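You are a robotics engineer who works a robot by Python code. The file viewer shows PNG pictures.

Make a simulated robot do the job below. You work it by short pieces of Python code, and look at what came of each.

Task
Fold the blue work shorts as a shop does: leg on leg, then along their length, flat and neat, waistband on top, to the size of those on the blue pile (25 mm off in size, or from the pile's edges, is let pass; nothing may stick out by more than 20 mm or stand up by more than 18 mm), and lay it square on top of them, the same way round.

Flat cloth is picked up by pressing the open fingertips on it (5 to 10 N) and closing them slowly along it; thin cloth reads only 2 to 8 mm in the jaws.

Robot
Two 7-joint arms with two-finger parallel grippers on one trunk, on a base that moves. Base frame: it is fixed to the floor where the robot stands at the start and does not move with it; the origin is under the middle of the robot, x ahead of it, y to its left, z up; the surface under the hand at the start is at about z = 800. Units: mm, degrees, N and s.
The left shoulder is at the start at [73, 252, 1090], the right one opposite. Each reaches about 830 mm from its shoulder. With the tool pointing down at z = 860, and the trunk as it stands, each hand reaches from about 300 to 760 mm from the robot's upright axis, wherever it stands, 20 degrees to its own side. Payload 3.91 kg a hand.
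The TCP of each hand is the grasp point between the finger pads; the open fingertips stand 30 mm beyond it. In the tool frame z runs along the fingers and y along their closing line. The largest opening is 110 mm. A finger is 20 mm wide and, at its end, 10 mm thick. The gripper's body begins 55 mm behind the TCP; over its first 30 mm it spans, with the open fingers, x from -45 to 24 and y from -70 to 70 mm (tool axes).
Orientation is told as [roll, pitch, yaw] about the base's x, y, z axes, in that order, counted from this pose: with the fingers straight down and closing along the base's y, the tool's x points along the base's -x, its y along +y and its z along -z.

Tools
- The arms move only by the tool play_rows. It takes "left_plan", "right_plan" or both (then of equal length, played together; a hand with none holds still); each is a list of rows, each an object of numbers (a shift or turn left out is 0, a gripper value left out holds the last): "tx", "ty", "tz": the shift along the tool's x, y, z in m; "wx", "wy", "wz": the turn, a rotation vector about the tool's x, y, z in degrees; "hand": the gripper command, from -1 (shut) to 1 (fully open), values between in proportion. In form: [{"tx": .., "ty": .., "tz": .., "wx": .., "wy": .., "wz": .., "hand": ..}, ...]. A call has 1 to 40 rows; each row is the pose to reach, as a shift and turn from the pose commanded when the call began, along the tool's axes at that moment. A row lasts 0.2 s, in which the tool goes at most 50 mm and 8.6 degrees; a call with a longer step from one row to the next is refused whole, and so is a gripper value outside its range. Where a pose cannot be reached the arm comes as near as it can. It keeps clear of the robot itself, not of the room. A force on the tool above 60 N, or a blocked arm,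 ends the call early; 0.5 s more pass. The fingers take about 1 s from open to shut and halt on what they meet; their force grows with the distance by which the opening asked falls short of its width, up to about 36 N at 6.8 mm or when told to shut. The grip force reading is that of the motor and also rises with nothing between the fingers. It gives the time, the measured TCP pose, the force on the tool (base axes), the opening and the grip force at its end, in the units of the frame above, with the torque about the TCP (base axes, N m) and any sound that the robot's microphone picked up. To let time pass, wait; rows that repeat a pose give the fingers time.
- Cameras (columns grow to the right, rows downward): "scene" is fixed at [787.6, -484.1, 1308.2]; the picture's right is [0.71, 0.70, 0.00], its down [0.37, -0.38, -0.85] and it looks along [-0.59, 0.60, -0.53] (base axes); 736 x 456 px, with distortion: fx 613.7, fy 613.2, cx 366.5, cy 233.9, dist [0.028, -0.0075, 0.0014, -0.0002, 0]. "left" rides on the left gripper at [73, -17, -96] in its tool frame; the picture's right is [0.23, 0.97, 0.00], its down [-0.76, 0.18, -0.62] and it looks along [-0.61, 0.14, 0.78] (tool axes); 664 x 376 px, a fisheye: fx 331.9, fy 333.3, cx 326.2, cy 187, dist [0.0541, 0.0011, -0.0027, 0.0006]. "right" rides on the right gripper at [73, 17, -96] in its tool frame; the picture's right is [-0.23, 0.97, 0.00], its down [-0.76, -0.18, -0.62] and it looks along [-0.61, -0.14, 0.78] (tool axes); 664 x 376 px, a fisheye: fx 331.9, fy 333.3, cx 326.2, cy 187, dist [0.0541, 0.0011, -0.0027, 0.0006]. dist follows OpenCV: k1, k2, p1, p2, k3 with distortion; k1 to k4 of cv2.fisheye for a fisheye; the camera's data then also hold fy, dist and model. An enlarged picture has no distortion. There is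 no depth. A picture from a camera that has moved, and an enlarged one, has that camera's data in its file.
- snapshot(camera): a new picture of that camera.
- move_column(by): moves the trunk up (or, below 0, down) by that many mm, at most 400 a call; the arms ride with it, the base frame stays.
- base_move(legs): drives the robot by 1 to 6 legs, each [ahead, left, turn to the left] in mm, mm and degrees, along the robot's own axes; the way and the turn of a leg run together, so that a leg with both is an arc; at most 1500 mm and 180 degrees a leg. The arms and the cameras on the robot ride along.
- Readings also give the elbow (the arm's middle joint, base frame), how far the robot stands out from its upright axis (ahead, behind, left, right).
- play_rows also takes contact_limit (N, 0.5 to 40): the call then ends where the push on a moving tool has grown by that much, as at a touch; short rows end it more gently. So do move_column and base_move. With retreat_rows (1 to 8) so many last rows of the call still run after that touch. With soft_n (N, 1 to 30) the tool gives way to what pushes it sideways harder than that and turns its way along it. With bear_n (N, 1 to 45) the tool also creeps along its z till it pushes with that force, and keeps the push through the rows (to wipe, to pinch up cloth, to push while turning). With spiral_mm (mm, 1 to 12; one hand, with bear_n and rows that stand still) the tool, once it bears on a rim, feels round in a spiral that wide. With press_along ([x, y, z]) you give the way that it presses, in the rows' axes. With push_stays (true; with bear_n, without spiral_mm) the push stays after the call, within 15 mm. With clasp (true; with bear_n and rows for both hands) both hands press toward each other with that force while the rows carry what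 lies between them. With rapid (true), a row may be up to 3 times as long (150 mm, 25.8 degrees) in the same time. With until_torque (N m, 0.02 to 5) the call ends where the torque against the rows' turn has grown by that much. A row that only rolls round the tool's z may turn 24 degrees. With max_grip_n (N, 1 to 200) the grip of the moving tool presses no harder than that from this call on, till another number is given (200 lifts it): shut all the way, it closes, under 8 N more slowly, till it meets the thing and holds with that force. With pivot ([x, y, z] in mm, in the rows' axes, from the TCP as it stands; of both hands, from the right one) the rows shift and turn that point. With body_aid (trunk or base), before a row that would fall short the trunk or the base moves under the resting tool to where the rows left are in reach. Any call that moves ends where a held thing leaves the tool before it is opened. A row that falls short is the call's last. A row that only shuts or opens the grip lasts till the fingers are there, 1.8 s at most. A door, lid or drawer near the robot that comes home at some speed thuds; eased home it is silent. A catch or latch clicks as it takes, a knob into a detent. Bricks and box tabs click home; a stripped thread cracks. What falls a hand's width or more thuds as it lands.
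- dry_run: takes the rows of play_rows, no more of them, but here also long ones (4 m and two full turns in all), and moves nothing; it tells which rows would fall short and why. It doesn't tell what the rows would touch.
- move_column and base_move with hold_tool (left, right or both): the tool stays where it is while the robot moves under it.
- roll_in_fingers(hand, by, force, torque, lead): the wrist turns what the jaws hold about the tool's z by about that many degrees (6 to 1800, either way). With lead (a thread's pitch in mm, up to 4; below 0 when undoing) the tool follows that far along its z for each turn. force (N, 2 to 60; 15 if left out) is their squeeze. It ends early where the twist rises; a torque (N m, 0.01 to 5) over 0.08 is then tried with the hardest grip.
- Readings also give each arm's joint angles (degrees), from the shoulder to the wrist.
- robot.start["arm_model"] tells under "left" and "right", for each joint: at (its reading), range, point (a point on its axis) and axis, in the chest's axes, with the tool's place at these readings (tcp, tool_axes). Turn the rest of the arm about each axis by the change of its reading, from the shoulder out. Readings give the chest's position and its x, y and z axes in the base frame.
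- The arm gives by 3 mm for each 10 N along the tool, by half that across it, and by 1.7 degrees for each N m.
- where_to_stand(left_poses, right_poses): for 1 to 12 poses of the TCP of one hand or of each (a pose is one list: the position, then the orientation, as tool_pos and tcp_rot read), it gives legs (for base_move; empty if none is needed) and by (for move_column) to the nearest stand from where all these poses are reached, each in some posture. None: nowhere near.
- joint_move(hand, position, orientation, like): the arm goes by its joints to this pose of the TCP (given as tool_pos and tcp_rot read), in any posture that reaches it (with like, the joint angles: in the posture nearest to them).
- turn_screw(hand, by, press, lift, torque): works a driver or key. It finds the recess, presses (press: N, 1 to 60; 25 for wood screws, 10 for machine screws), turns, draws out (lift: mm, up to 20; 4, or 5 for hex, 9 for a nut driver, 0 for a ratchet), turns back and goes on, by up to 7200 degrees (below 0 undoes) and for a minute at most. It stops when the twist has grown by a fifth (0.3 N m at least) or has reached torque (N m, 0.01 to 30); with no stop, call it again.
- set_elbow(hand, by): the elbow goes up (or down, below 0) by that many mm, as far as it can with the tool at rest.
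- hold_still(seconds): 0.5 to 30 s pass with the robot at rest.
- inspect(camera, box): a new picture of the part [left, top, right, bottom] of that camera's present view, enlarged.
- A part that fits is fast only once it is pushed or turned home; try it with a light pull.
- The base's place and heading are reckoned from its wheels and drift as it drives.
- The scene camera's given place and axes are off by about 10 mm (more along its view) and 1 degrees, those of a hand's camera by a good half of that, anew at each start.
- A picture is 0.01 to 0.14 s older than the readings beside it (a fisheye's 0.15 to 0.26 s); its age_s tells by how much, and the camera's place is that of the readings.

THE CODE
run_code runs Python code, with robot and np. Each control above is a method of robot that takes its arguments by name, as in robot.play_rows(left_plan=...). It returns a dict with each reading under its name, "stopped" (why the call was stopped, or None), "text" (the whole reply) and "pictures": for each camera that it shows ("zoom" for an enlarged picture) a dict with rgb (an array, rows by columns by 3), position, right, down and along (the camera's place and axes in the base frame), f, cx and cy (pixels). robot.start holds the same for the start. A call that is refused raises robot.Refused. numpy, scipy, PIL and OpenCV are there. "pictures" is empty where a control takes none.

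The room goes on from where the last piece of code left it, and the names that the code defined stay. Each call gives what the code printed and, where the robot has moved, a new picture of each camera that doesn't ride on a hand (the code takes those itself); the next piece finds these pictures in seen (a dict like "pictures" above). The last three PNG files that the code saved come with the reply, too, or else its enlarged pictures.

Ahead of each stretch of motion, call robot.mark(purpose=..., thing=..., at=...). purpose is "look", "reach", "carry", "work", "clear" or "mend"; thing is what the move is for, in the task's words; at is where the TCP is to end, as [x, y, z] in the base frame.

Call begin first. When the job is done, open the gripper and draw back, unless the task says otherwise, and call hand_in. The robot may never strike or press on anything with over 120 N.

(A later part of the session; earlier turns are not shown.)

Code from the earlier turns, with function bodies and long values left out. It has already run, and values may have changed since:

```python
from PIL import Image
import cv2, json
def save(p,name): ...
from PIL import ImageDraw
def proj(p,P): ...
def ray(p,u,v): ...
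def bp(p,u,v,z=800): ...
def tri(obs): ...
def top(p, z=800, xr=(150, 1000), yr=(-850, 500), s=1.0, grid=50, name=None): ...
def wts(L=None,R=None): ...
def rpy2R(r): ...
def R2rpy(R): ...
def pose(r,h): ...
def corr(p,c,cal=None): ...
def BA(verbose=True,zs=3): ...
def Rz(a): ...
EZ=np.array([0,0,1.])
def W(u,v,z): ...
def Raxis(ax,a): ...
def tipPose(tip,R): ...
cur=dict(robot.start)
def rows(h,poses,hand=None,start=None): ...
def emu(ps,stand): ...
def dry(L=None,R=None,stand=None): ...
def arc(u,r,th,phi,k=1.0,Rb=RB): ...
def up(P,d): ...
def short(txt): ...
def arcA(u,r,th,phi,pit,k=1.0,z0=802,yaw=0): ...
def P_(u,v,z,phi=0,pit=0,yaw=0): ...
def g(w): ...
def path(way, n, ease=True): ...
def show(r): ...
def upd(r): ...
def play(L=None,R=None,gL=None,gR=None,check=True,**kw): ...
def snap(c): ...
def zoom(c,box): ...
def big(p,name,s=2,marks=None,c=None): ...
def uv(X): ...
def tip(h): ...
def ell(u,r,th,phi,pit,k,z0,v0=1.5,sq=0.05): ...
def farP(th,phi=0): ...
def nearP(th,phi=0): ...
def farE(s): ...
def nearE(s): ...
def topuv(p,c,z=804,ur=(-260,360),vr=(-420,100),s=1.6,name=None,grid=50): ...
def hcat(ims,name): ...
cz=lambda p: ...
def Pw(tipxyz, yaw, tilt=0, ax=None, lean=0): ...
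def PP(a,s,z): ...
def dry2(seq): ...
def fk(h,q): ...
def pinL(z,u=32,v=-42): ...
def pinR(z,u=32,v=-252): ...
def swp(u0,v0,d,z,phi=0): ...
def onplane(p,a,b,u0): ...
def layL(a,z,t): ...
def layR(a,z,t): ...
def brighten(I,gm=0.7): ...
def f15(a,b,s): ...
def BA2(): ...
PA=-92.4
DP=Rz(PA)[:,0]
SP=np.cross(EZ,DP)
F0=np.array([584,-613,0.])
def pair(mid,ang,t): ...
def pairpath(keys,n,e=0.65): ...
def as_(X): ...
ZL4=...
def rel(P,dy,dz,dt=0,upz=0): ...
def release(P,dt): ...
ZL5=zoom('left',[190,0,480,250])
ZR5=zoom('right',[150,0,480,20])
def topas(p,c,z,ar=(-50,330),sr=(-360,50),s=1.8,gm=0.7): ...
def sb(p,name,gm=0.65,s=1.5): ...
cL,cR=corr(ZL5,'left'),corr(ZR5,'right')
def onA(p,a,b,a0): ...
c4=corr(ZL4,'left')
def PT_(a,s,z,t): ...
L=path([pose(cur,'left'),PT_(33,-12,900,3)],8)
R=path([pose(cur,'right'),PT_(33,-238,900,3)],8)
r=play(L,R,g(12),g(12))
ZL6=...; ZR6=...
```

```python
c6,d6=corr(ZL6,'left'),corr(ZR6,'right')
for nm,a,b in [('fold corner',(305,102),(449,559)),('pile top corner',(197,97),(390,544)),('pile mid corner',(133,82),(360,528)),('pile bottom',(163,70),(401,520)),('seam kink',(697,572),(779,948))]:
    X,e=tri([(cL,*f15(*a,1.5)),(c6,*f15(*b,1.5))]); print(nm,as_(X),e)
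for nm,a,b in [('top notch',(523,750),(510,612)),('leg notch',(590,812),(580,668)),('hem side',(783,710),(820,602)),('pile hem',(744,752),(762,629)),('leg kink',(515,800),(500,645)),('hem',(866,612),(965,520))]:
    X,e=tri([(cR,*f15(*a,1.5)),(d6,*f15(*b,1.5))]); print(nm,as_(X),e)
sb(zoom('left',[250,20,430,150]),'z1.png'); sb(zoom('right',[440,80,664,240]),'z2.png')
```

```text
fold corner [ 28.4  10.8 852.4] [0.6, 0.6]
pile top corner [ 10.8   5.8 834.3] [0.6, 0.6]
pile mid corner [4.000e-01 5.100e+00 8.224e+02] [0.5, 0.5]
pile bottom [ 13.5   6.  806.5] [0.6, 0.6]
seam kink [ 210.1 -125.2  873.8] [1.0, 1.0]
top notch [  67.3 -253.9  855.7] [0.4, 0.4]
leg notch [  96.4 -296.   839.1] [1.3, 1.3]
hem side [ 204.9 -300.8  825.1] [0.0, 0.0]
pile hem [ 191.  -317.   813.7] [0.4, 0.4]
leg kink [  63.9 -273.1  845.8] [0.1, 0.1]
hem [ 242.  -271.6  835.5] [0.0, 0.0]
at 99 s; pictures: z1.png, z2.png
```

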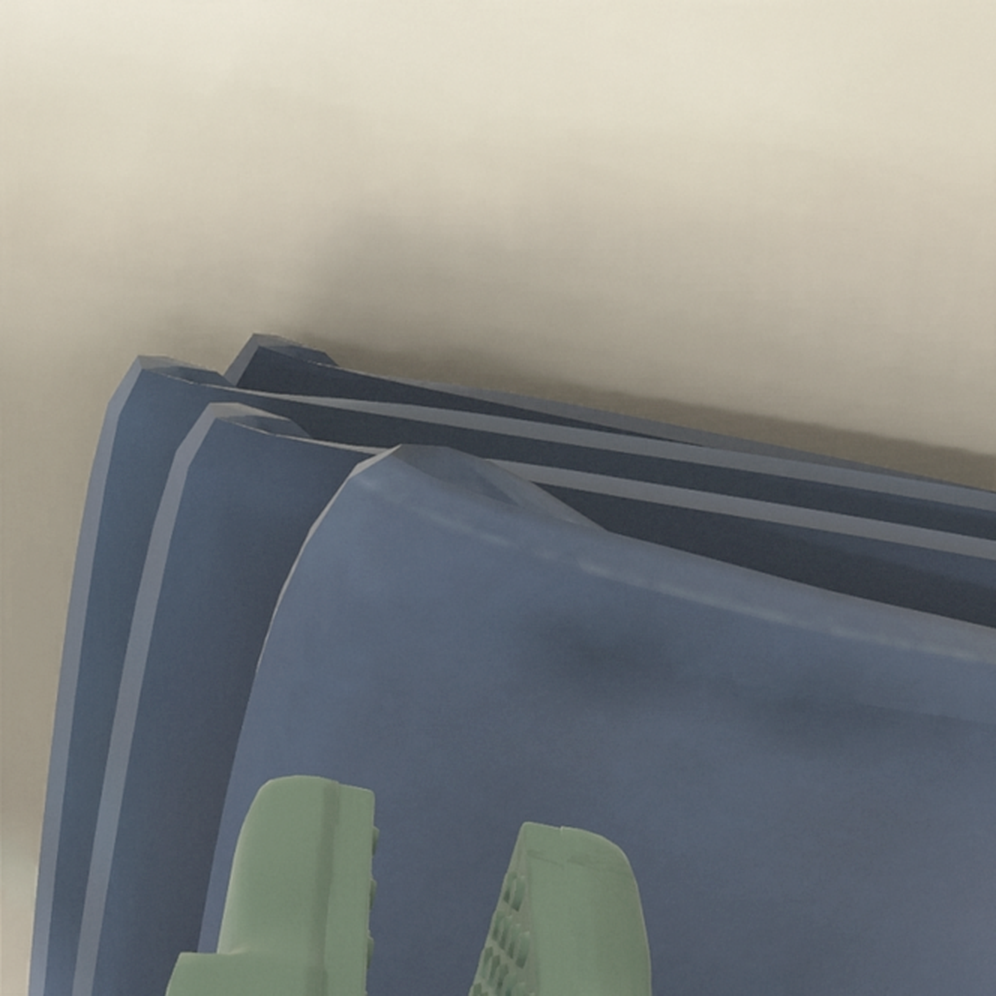

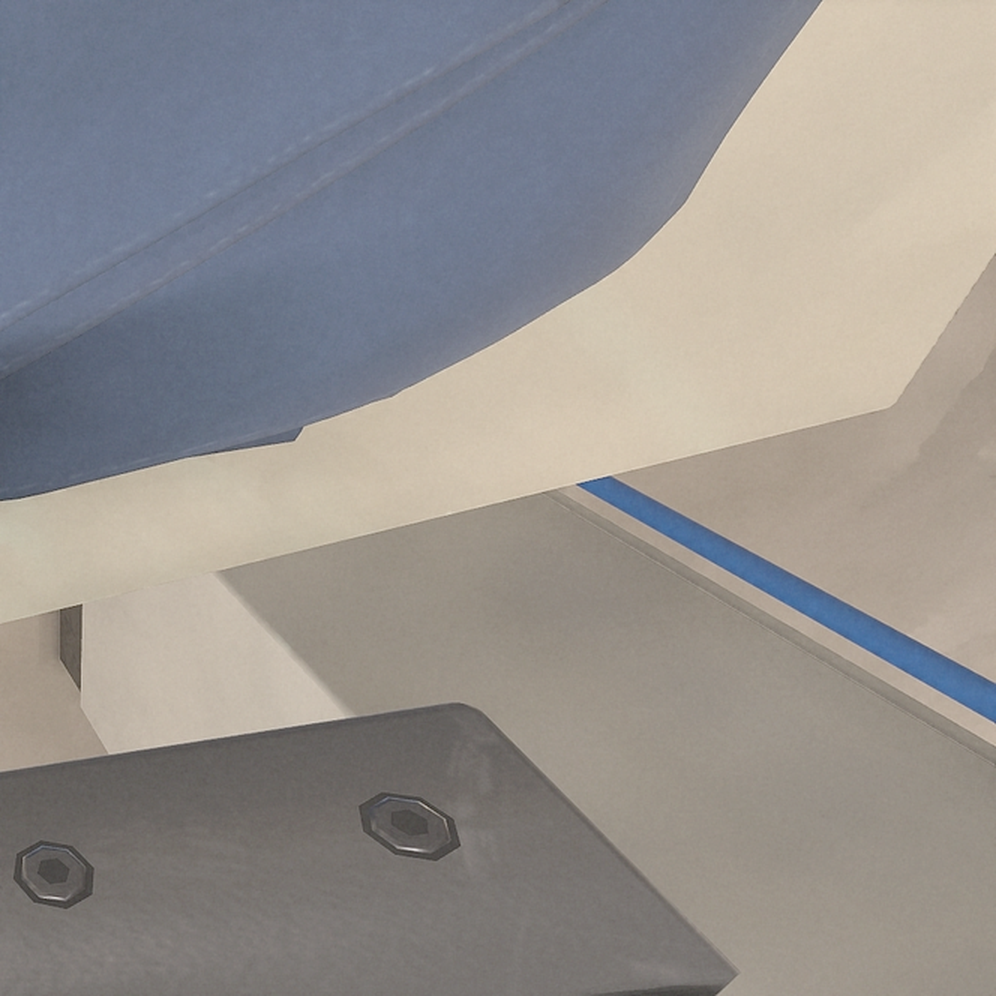

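```python
L=path([pose(cur,'left'),PT_(36,-20,862,0)],4); R=path([pose(cur,'right'),PT_(35,-232,862,0)],4)
r=play(L,R,g(12),g(12))
r=upd(robot.play_rows(left_plan=[{}]*5,right_plan=[{}]*5,bear_n=5)); show(r)
print(as_(tip('left')),as_(tip('right')))
Ra=zoom('right',[330,60,664,240]); La=zoom('left',[200,0,640,200])
robot.mark(purpose='mend',thing='blue work shorts: draw the packet flush with the pile',at=(pose(cur,'right')[0]-15*DP).tolist())
pl=[dict(ty=-d/1000) for d in (2,4,6,8)]
r=upd(robot.play_rows(left_plan=pl,right_plan=pl,bear_n=5)); show(r)
print(as_(tip('left')),as_(tip('right')))
Rb=zoom('right',[330,60,664,240]); Lb=zoom('left',[200,0,640,200])
kw=dict(ar=(-20,320),sr=(-330,-150),s=2.4)
a_,b_=topas(Ra,'right',840,**kw),topas(Rb,'right',840,**kw); O=Image.new('RGB',(a_.width,a_.height*2)); O.paste(a_,(0,0)); O.paste(b_,(0,a_.height)); O.save('t1.png')
kw=dict(ar=(-20,320),sr=(-150,50),s=2.4)
a_,b_=topas(La,'left',850,**kw),topas(Lb,'left',850,**kw); O=Image.new('RGB',(a_.width,a_.height*2)); O.paste(a_,(0,0)); O.paste(b_,(0,a_.height)); O.save('t2.png')
hcat([brighten(Image.fromarray(p['rgb'].astype(np.uint8))) for p in (Ra,Rb)],'z1.png')
```

```text
stopped None
time 100.0
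robot x, y, heading [49.1, -257.0, -46.9]
left_tool_pos [563.4, -648.0, 890.9]
left_tcp_rot [0.0, 0.2, 177.8]
left_contact_force [-0.4, 0.6, 0.7]
left_gripper_width 12.1
left_grip_force 0.1
left_joint angles [122.2, 14.8, -96.3, 61.1, 94.2, -85.9, -89.2]
right_tool_pos [350.6, -638.7, 892.4]
right_tcp_rot [0.0, 0.0, 177.7]
right_contact_force [-0.2, 0.3, 0.1]
right_gripper_width 11.9
right_grip_force 0.1
right_joint angles [128.1, 18.9, -101.3, 98.7, -83.9, 80.3, 33.9]
stopped None
time 101.3
robot x, y, heading [49.1, -257.1, -46.9]
left_tool_pos [563.2, -647.3, 887.1]
left_tcp_rot [0.0, 0.3, 177.8]
left_contact_force [0.6, 1.4, 4.1]
left_gripper_width 12.1
left_grip_force 0.2
left_joint angles [121.8, 14.9, -96.3, 61.3, 93.8, -85.5, -89.0]
right_tool_pos [350.4, -638.1, 886.4]
right_tcp_rot [0.0, 0.2, 177.7]
right_contact_force [0.2, -0.2, 3.8]
right_gripper_width 11.7
right_grip_force 0.1
right_joint angles [127.5, 18.8, -101.7, 98.7, -84.6, 79.7, 34.1]
[ 35.1 -19.2 857.1] [  34.9 -232.2  856.4]
stopped None
time 102.5
robot x, y, heading [49.1, -257.1, -46.9]
left_tool_pos [562.9, -641.1, 886.0]
left_tcp_rot [0.3, 0.3, 177.8]
left_contact_force [-0.3, -2.7, 5.0]
left_gripper_width 12.2
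left_grip_force 1.1
left_joint angles [121.7, 16.6, -96.2, 64.1, 93.5, -85.1, -88.0]
right_tool_pos [351.2, -631.4, 885.2]
right_tcp_rot [0.1, 0.1, 177.6]
right_contact_force [0.3, -1.5, 2.9]
right_gripper_width 11.9
right_grip_force 1.0
right_joint angles [127.4, 18.1, -101.7, 99.1, -84.9, 79.6, 35.3]
[ 29.1 -19.7 856. ] [  28.2 -231.8  855.2]
at 102 s; pictures: scene, t1.png, t2.png, z1.png
```

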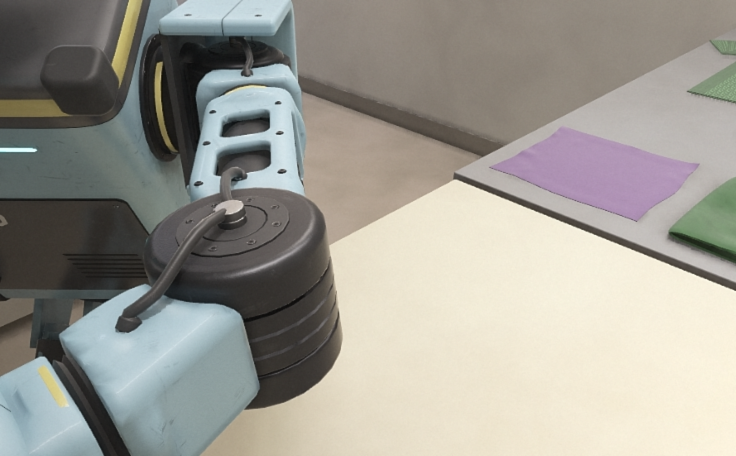

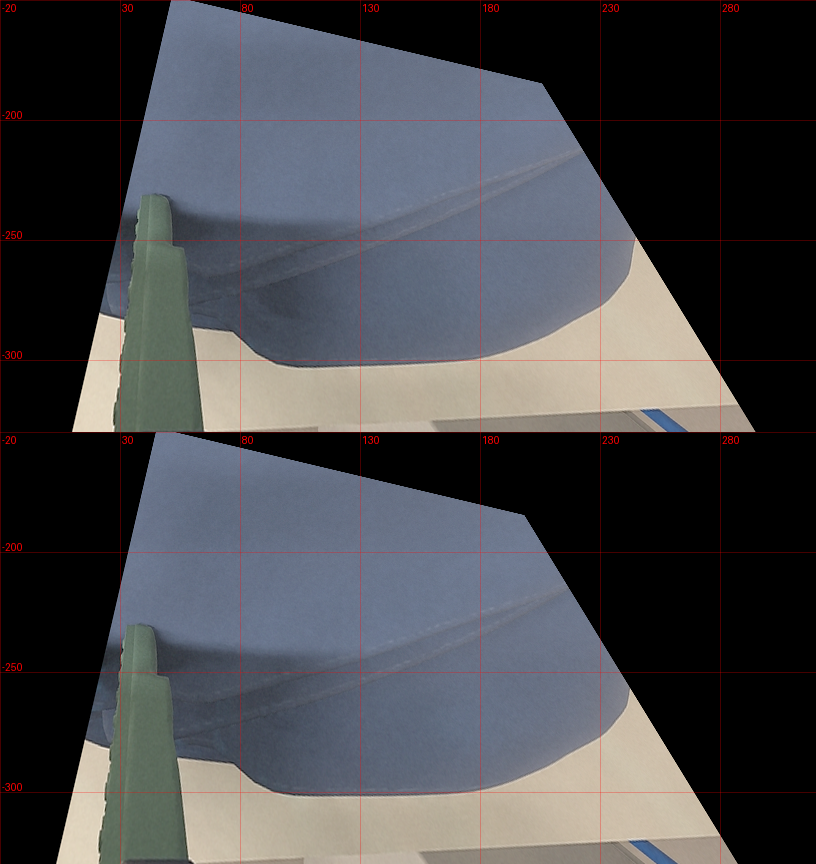

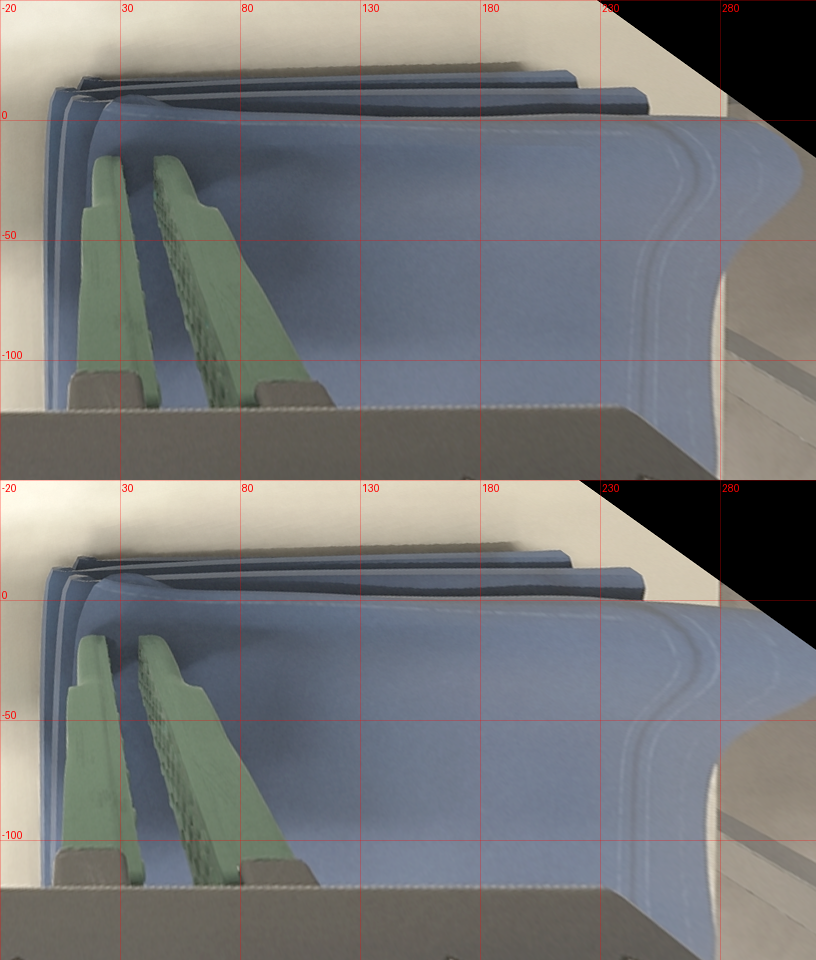

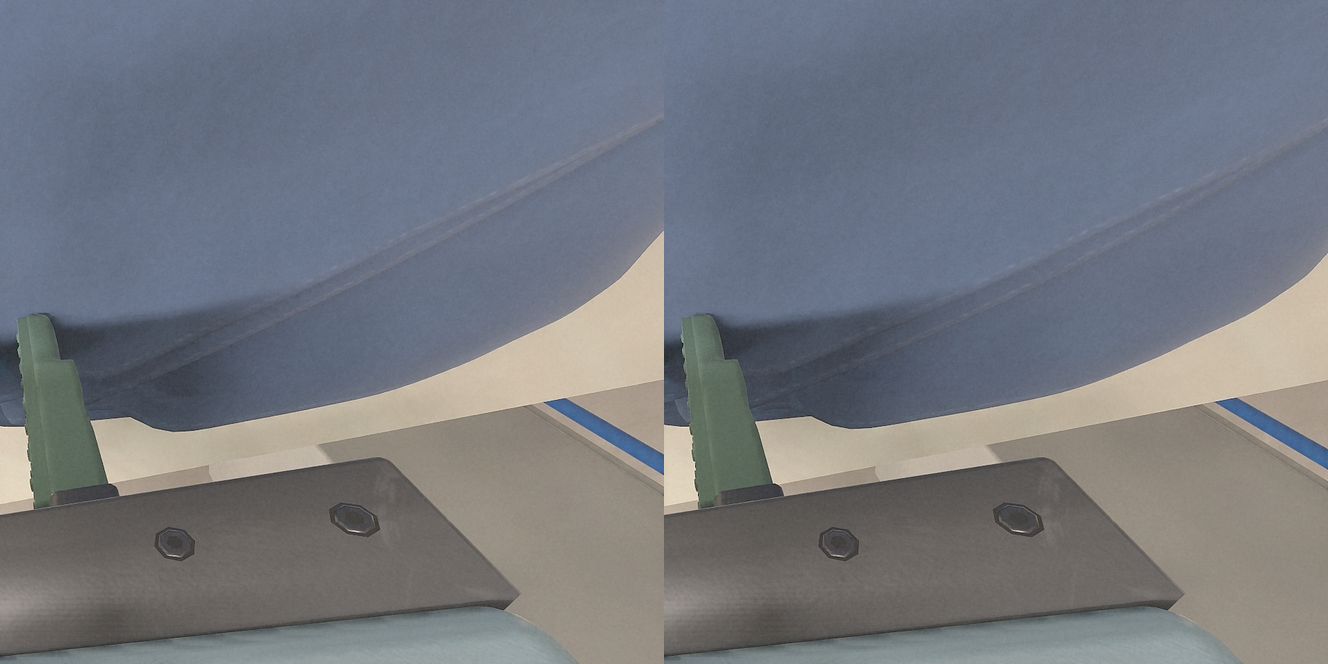

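```python
robot.mark(purpose='mend',thing='blue work shorts: slide the top layer back',at=(pose(cur,'right')[0]+9*DP).tolist())
pl=[dict(ty=d/1000) for d in (2.5,5,7.5,10)]
r=upd(robot.play_rows(left_plan=pl,right_plan=pl,bear_n=5)); show(r)
print(as_(tip('left')),as_(tip('right')))
Rc=zoom('right',[330,60,664,240]); Lc=zoom('left',[200,0,640,200])
kw=dict(ar=(-20,350),sr=(-150,50),s=2.2)
ims=[topas(p,'left',850,**kw) for p in (La,Lb,Lc)]; O=Image.new('RGB',(ims[0].width,ims[0].height*3))
for i,I in enumerate(ims): O.paste(I,(0,i*I.height))
O.save('t2.png')
kw=dict(ar=(-20,320),sr=(-330,-150),s=2.4)
a_,b_=topas(Ra,'right',840,**kw),topas(Rc,'right',840,**kw); O=Image.new('RGB',(a_.width,a_.height*2)); O.paste(a_,(0,0)); O.paste(b_,(0,a_.height)); O.save('t1.png')
sb(Lc,'z1.png')
```

```text
stopped None
time 103.6
robot x, y, heading [49.1, -257.0, -46.9]
left_tool_pos [563.2, -648.2, 885.8]
left_tcp_rot [-0.1, 0.4, 177.8]
left_contact_force [0.6, 3.5, 5.4]
left_gripper_width 12.1
left_grip_force 0.1
left_joint angles [121.5, 14.5, -96.0, 60.7, 93.5, -85.7, -89.3]
right_tool_pos [349.9, -638.4, 885.0]
right_tcp_rot [-0.2, 0.2, 177.8]
right_contact_force [0.2, 2.1, 5.4]
right_gripper_width 11.5
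right_grip_force 0.1
right_joint angles [127.2, 19.1, -101.6, 98.7, -84.8, 79.5, 33.9]
[ 36.  -19.1 855.8] [  35.1 -232.7  855. ]
at 104 s; pictures: scene, t2.png, t1.png, z1.png
```

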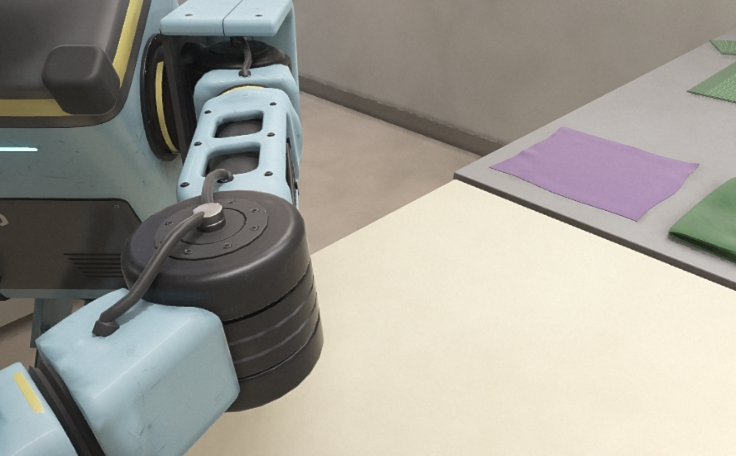

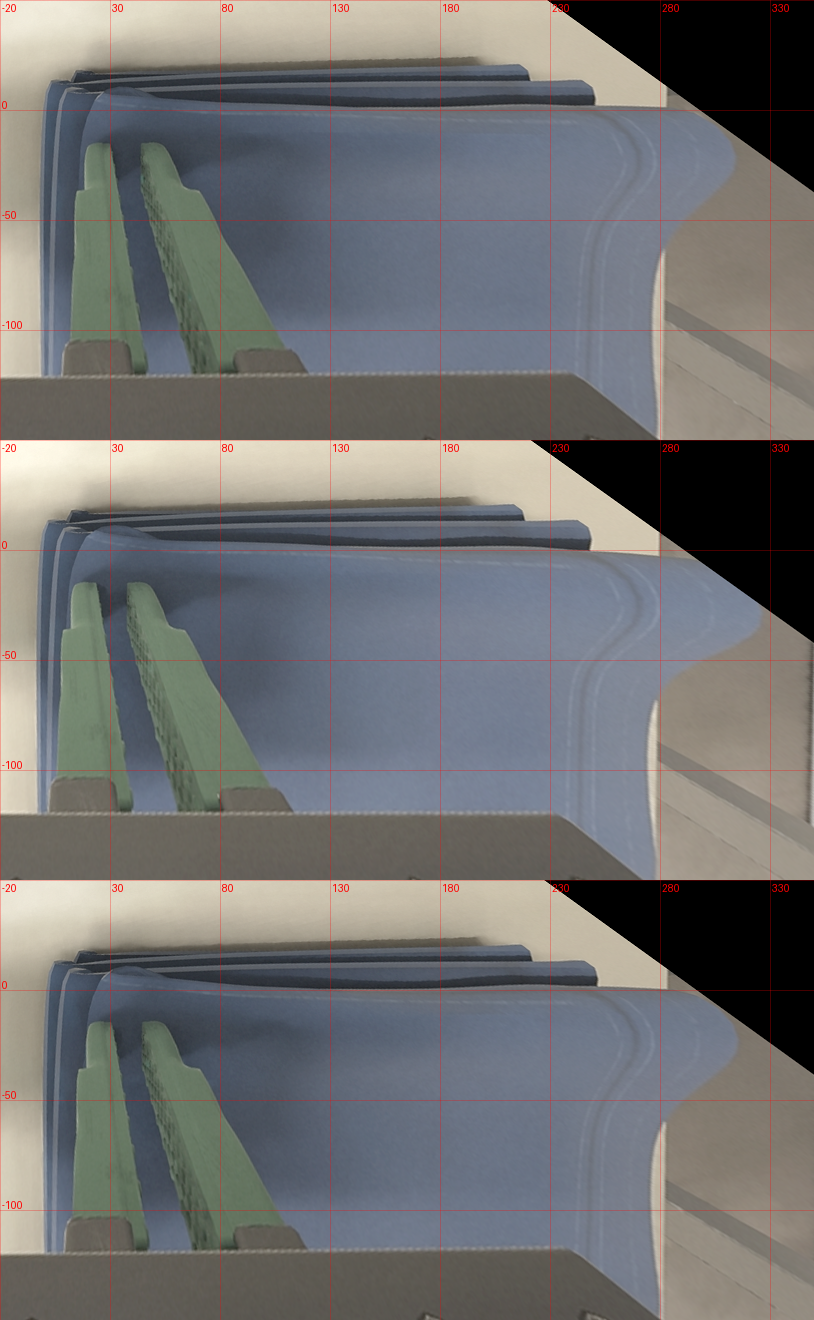

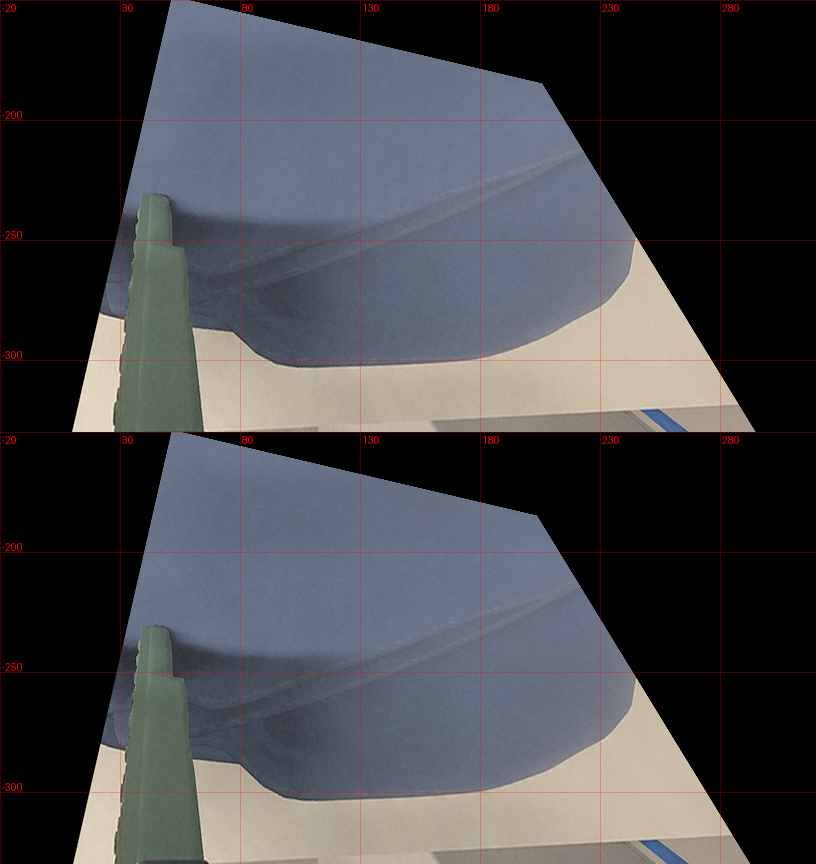

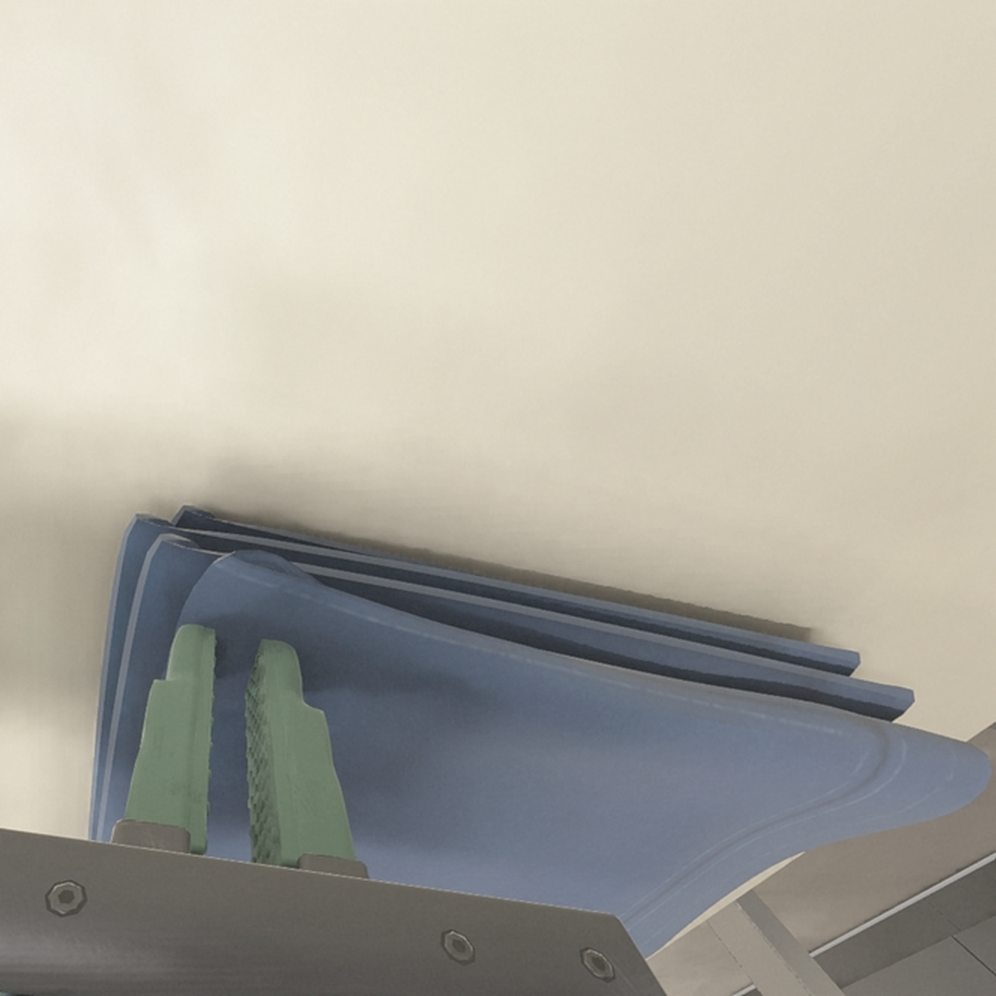

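```python
Le=PT_(10,-20,1020,8); Re=PT_(110,-385,1000,8)
robot.mark(purpose='clear',thing='blue work shorts on the pile: hands clear',at=Re[0].tolist())
L=path([pose(cur,'left'),PT_(35,-19,885,0),Le],13); R=path([pose(cur,'right'),PT_(35,-234,885,0),PT_(65,-295,955,4),Re],13)
gs=[g(12)]*3+list(np.linspace(g(25),1,7))+[1]*3
r=play(L,R,gs,gs)
if r:
    ZL7=zoom('left',[170,0,560,160]); ZR7=zoom('right',[130,0,560,30])
    sb(ZL7,'z1.png'); sb(ZR7,'z2.png')
    hcat([topas(ZL7,'left',855),topas(ZR7,'right',845)],'t1.png')
```

```text
stopped None
time 106.6
robot x, y, heading [49.1, -257.1, -46.9]
left_tool_pos [564.4, -619.8, 1047.4]
left_tcp_rot [7.9, -0.2, 177.5]
left_contact_force [-0.1, 0.2, -0.2]
left_gripper_width 110.0
left_grip_force 0.2
left_joint angles [133.8, 23.3, -87.0, 71.4, 99.0, -93.8, -86.3]
right_tool_pos [195.5, -703.6, 1028.1]
right_tcp_rot [8.3, -0.4, 177.3]
right_contact_force [-0.1, 0.2, -0.1]
right_gripper_width 110.0
right_grip_force 0.0
right_joint angles [145.1, 45.4, -95.5, 121.8, -75.6, 96.1, 31.0]
at 107 s; pictures: scene, z1.png, z2.png, t1.png
```

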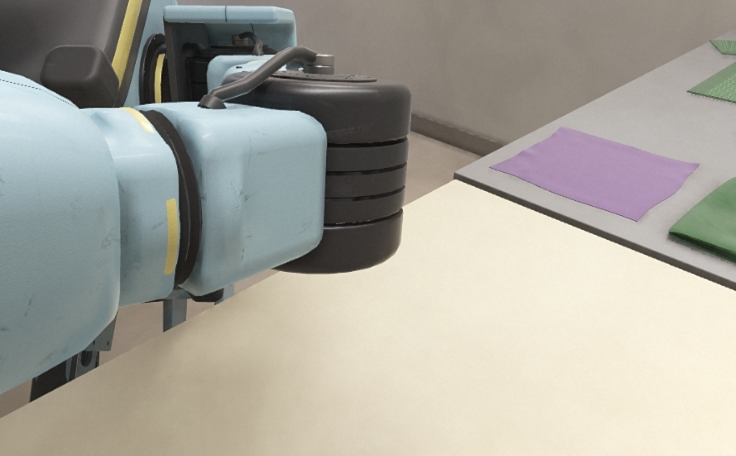

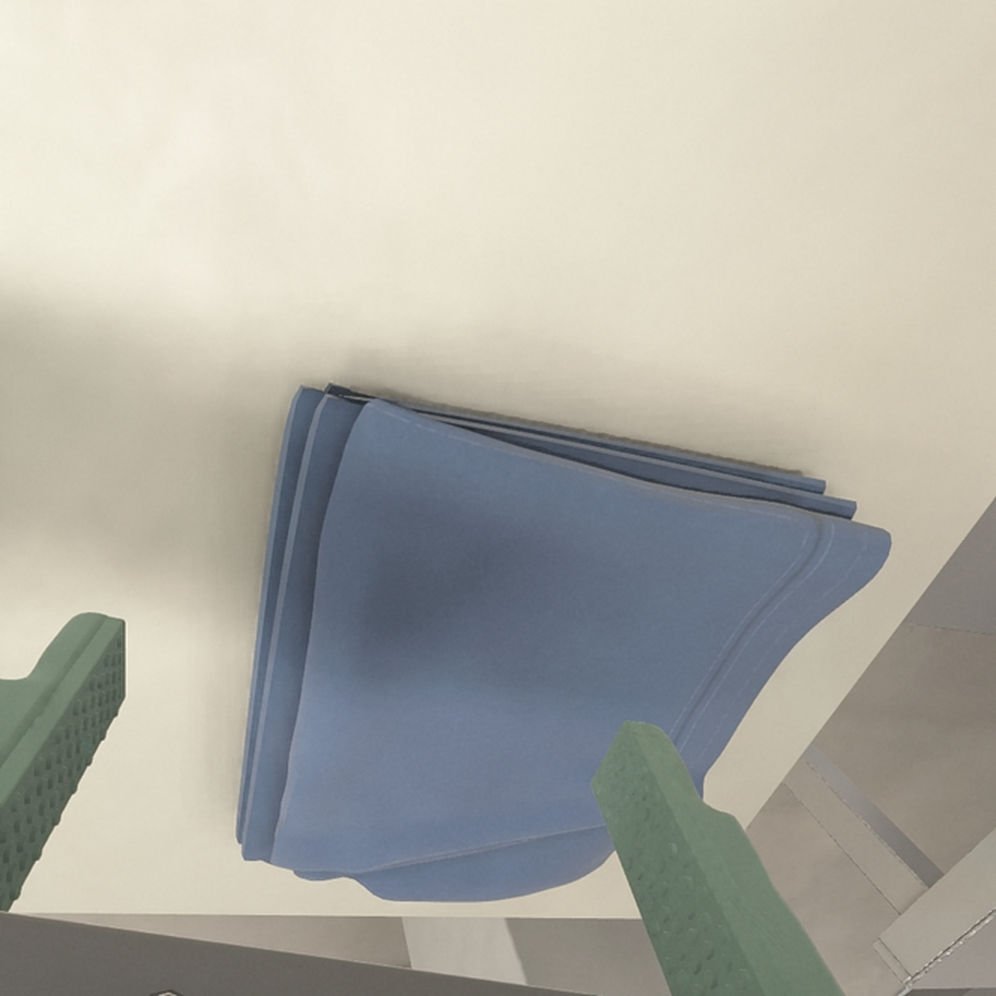

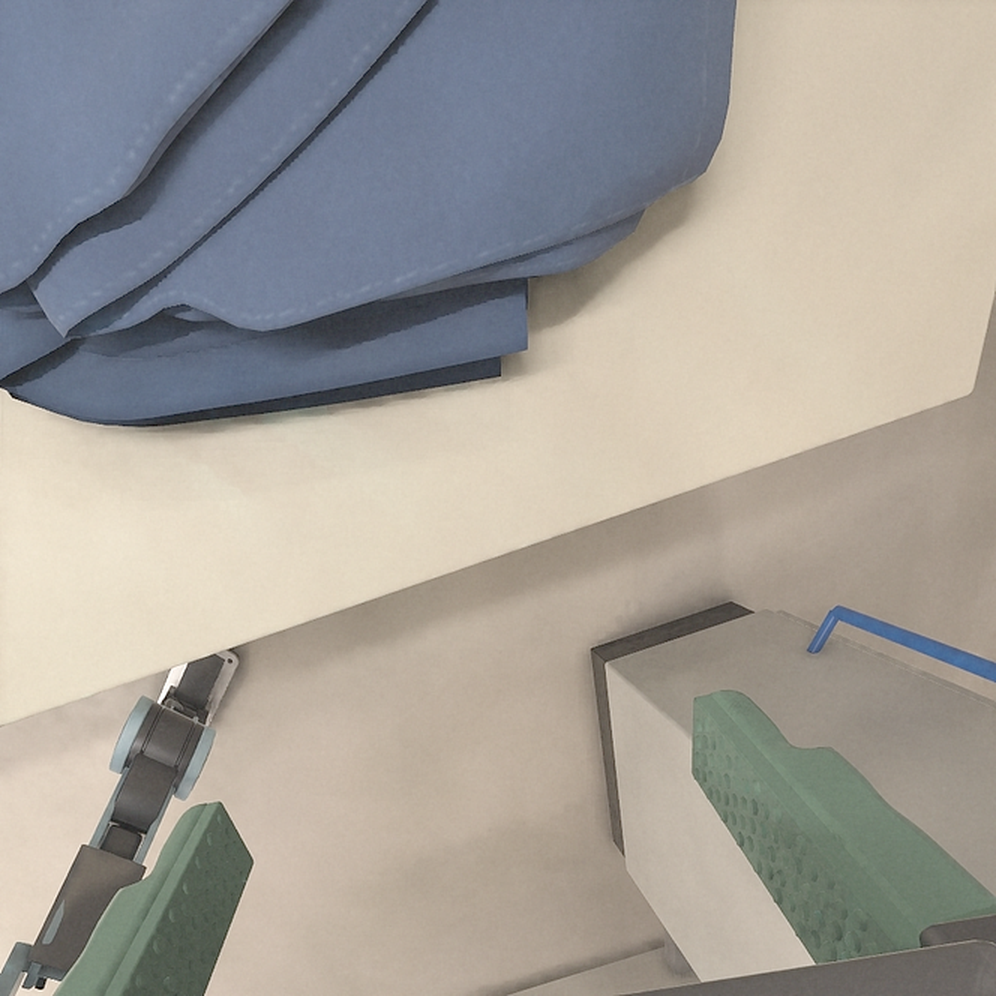

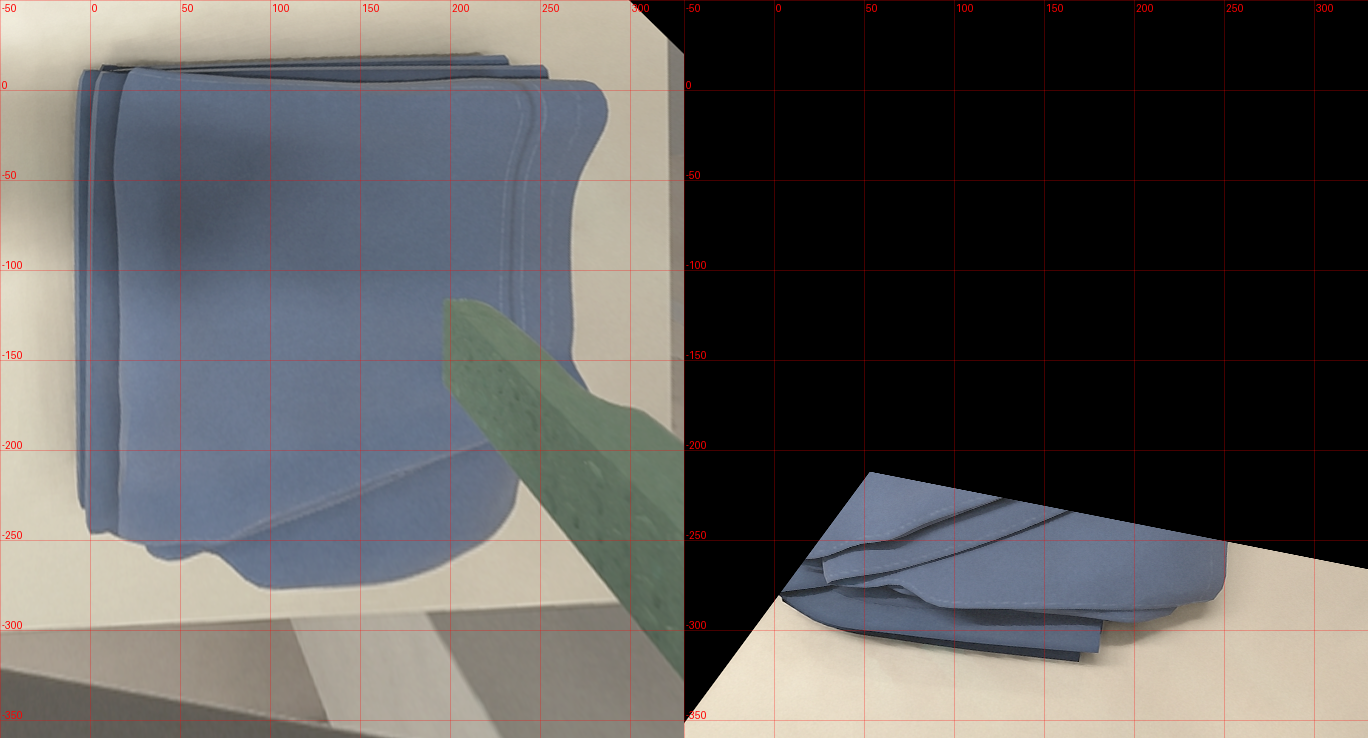

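```python
c7,d7,cc=corr(ZL7,'left'),corr(ZR7,'right'),corr(Lc,'left')
def m(p,a,b,z): return as_(bp(p,*f15(a,b,1.5),z))
print('fold edge ours',[m(c7,*q,855)[0] for q in [(320,550),(304,690),(284,800)]],'pile',[m(c7,*q,841)[0] for q in [(286,550),(265,690),(250,800)]])
for nm,a,b in [('waist tube top',(890,545),(990,768)),('pile waist corner',(856,505),(914,693)),('flat band',(790,650),(735,897)),('our fold corner',(377,399),(235,552)),('pile fold corner',(330,393),(165,534))]:
    X,e=tri([(c7,*f15(*a,1.5)),(cc,*f15(*b,1.5))]); print(nm,as_(X),e)
print('outer edge ours',m(d7,560,275,832),m(d7,262,331,850),'pile',m(d7,527,349,835),m(d7,501,376,802))
sb(zoom('right',[300,0,480,30]),'z1.png'); big(snap('left'),'l.png',1.6)
```

```text
fold edge ours [np.float64(13.8), np.float64(17.6), np.float64(17.4)] pile [np.float64(0.4), np.float64(-0.4), np.float64(-0.4)]
waist tube top [2.736e+02 7.000e-01 8.645e+02] [0.6, 0.6]
pile waist corner [269.9   9.  836.6] [0.9, 0.9]
flat band [237.6 -57.6 877.4] [9.4, 9.4]
our fold corner [ 28.4  11.1 852.2] [2.6, 2.6]
pile fold corner [ 10.5   7.4 840.4] [1.8, 1.8]
outer edge ours [ 198.  -295.6  832. ] [  91.8 -287.3  850. ] pile [ 182.5 -312.6  835. ] [ 179.1 -318.9  802. ]
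at 107 s; pictures: z1.png, l.png
```

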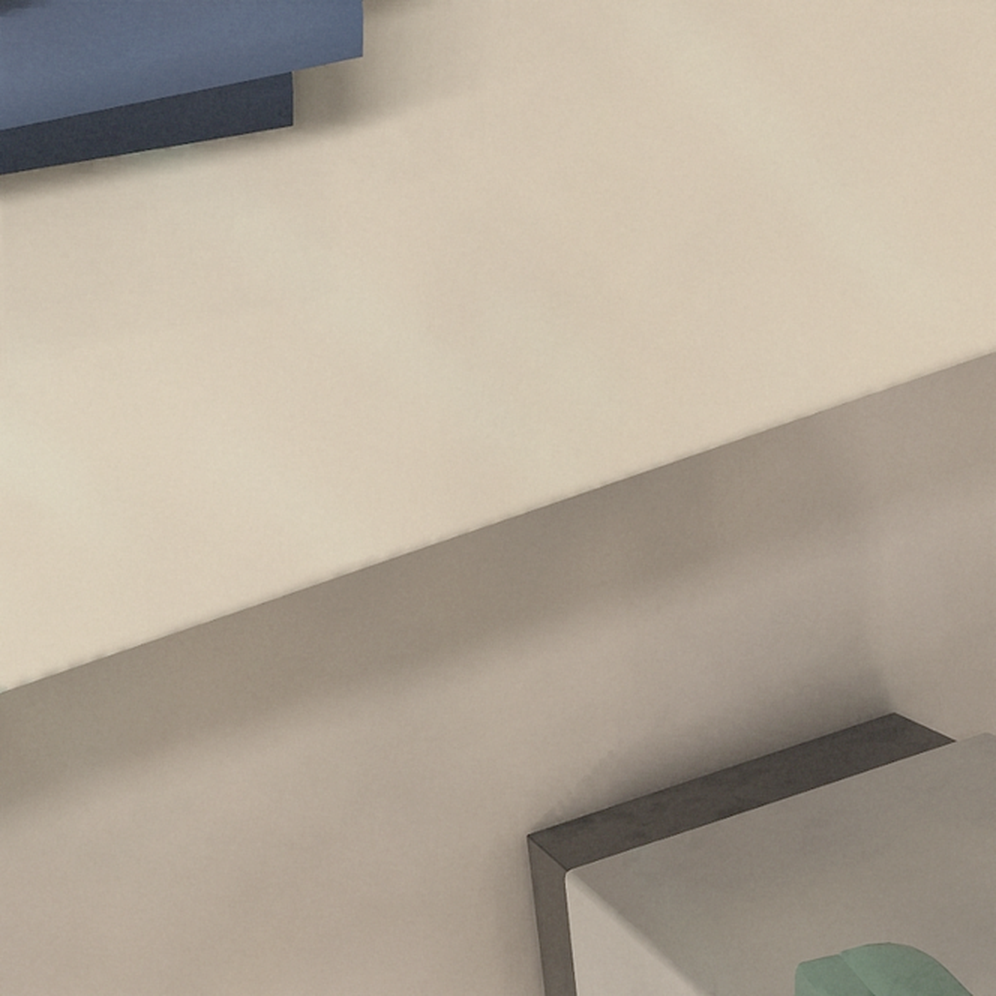

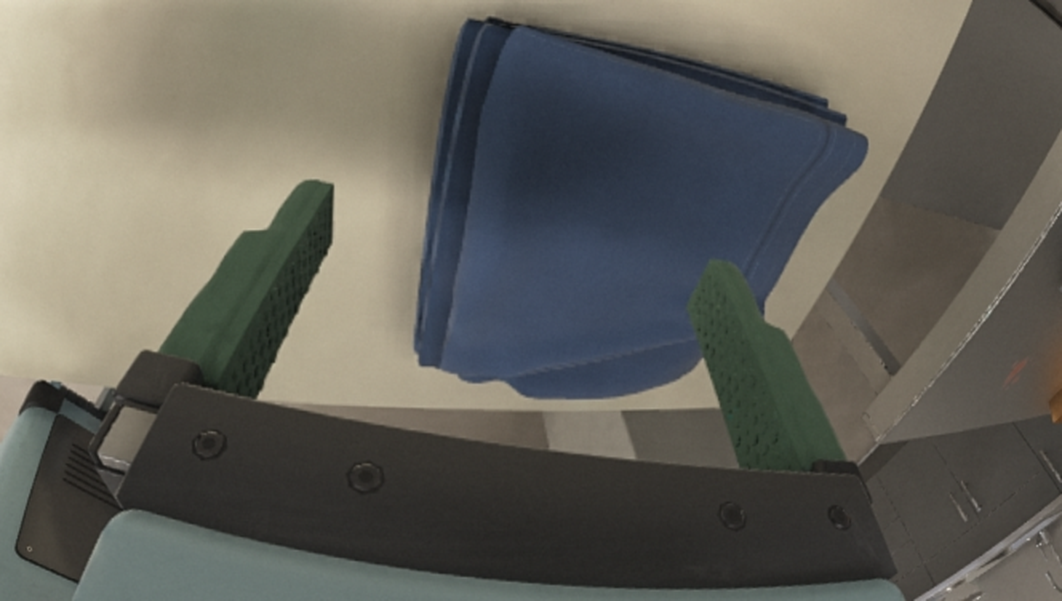

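Request:
hand_in()

```text
Handed in.
```

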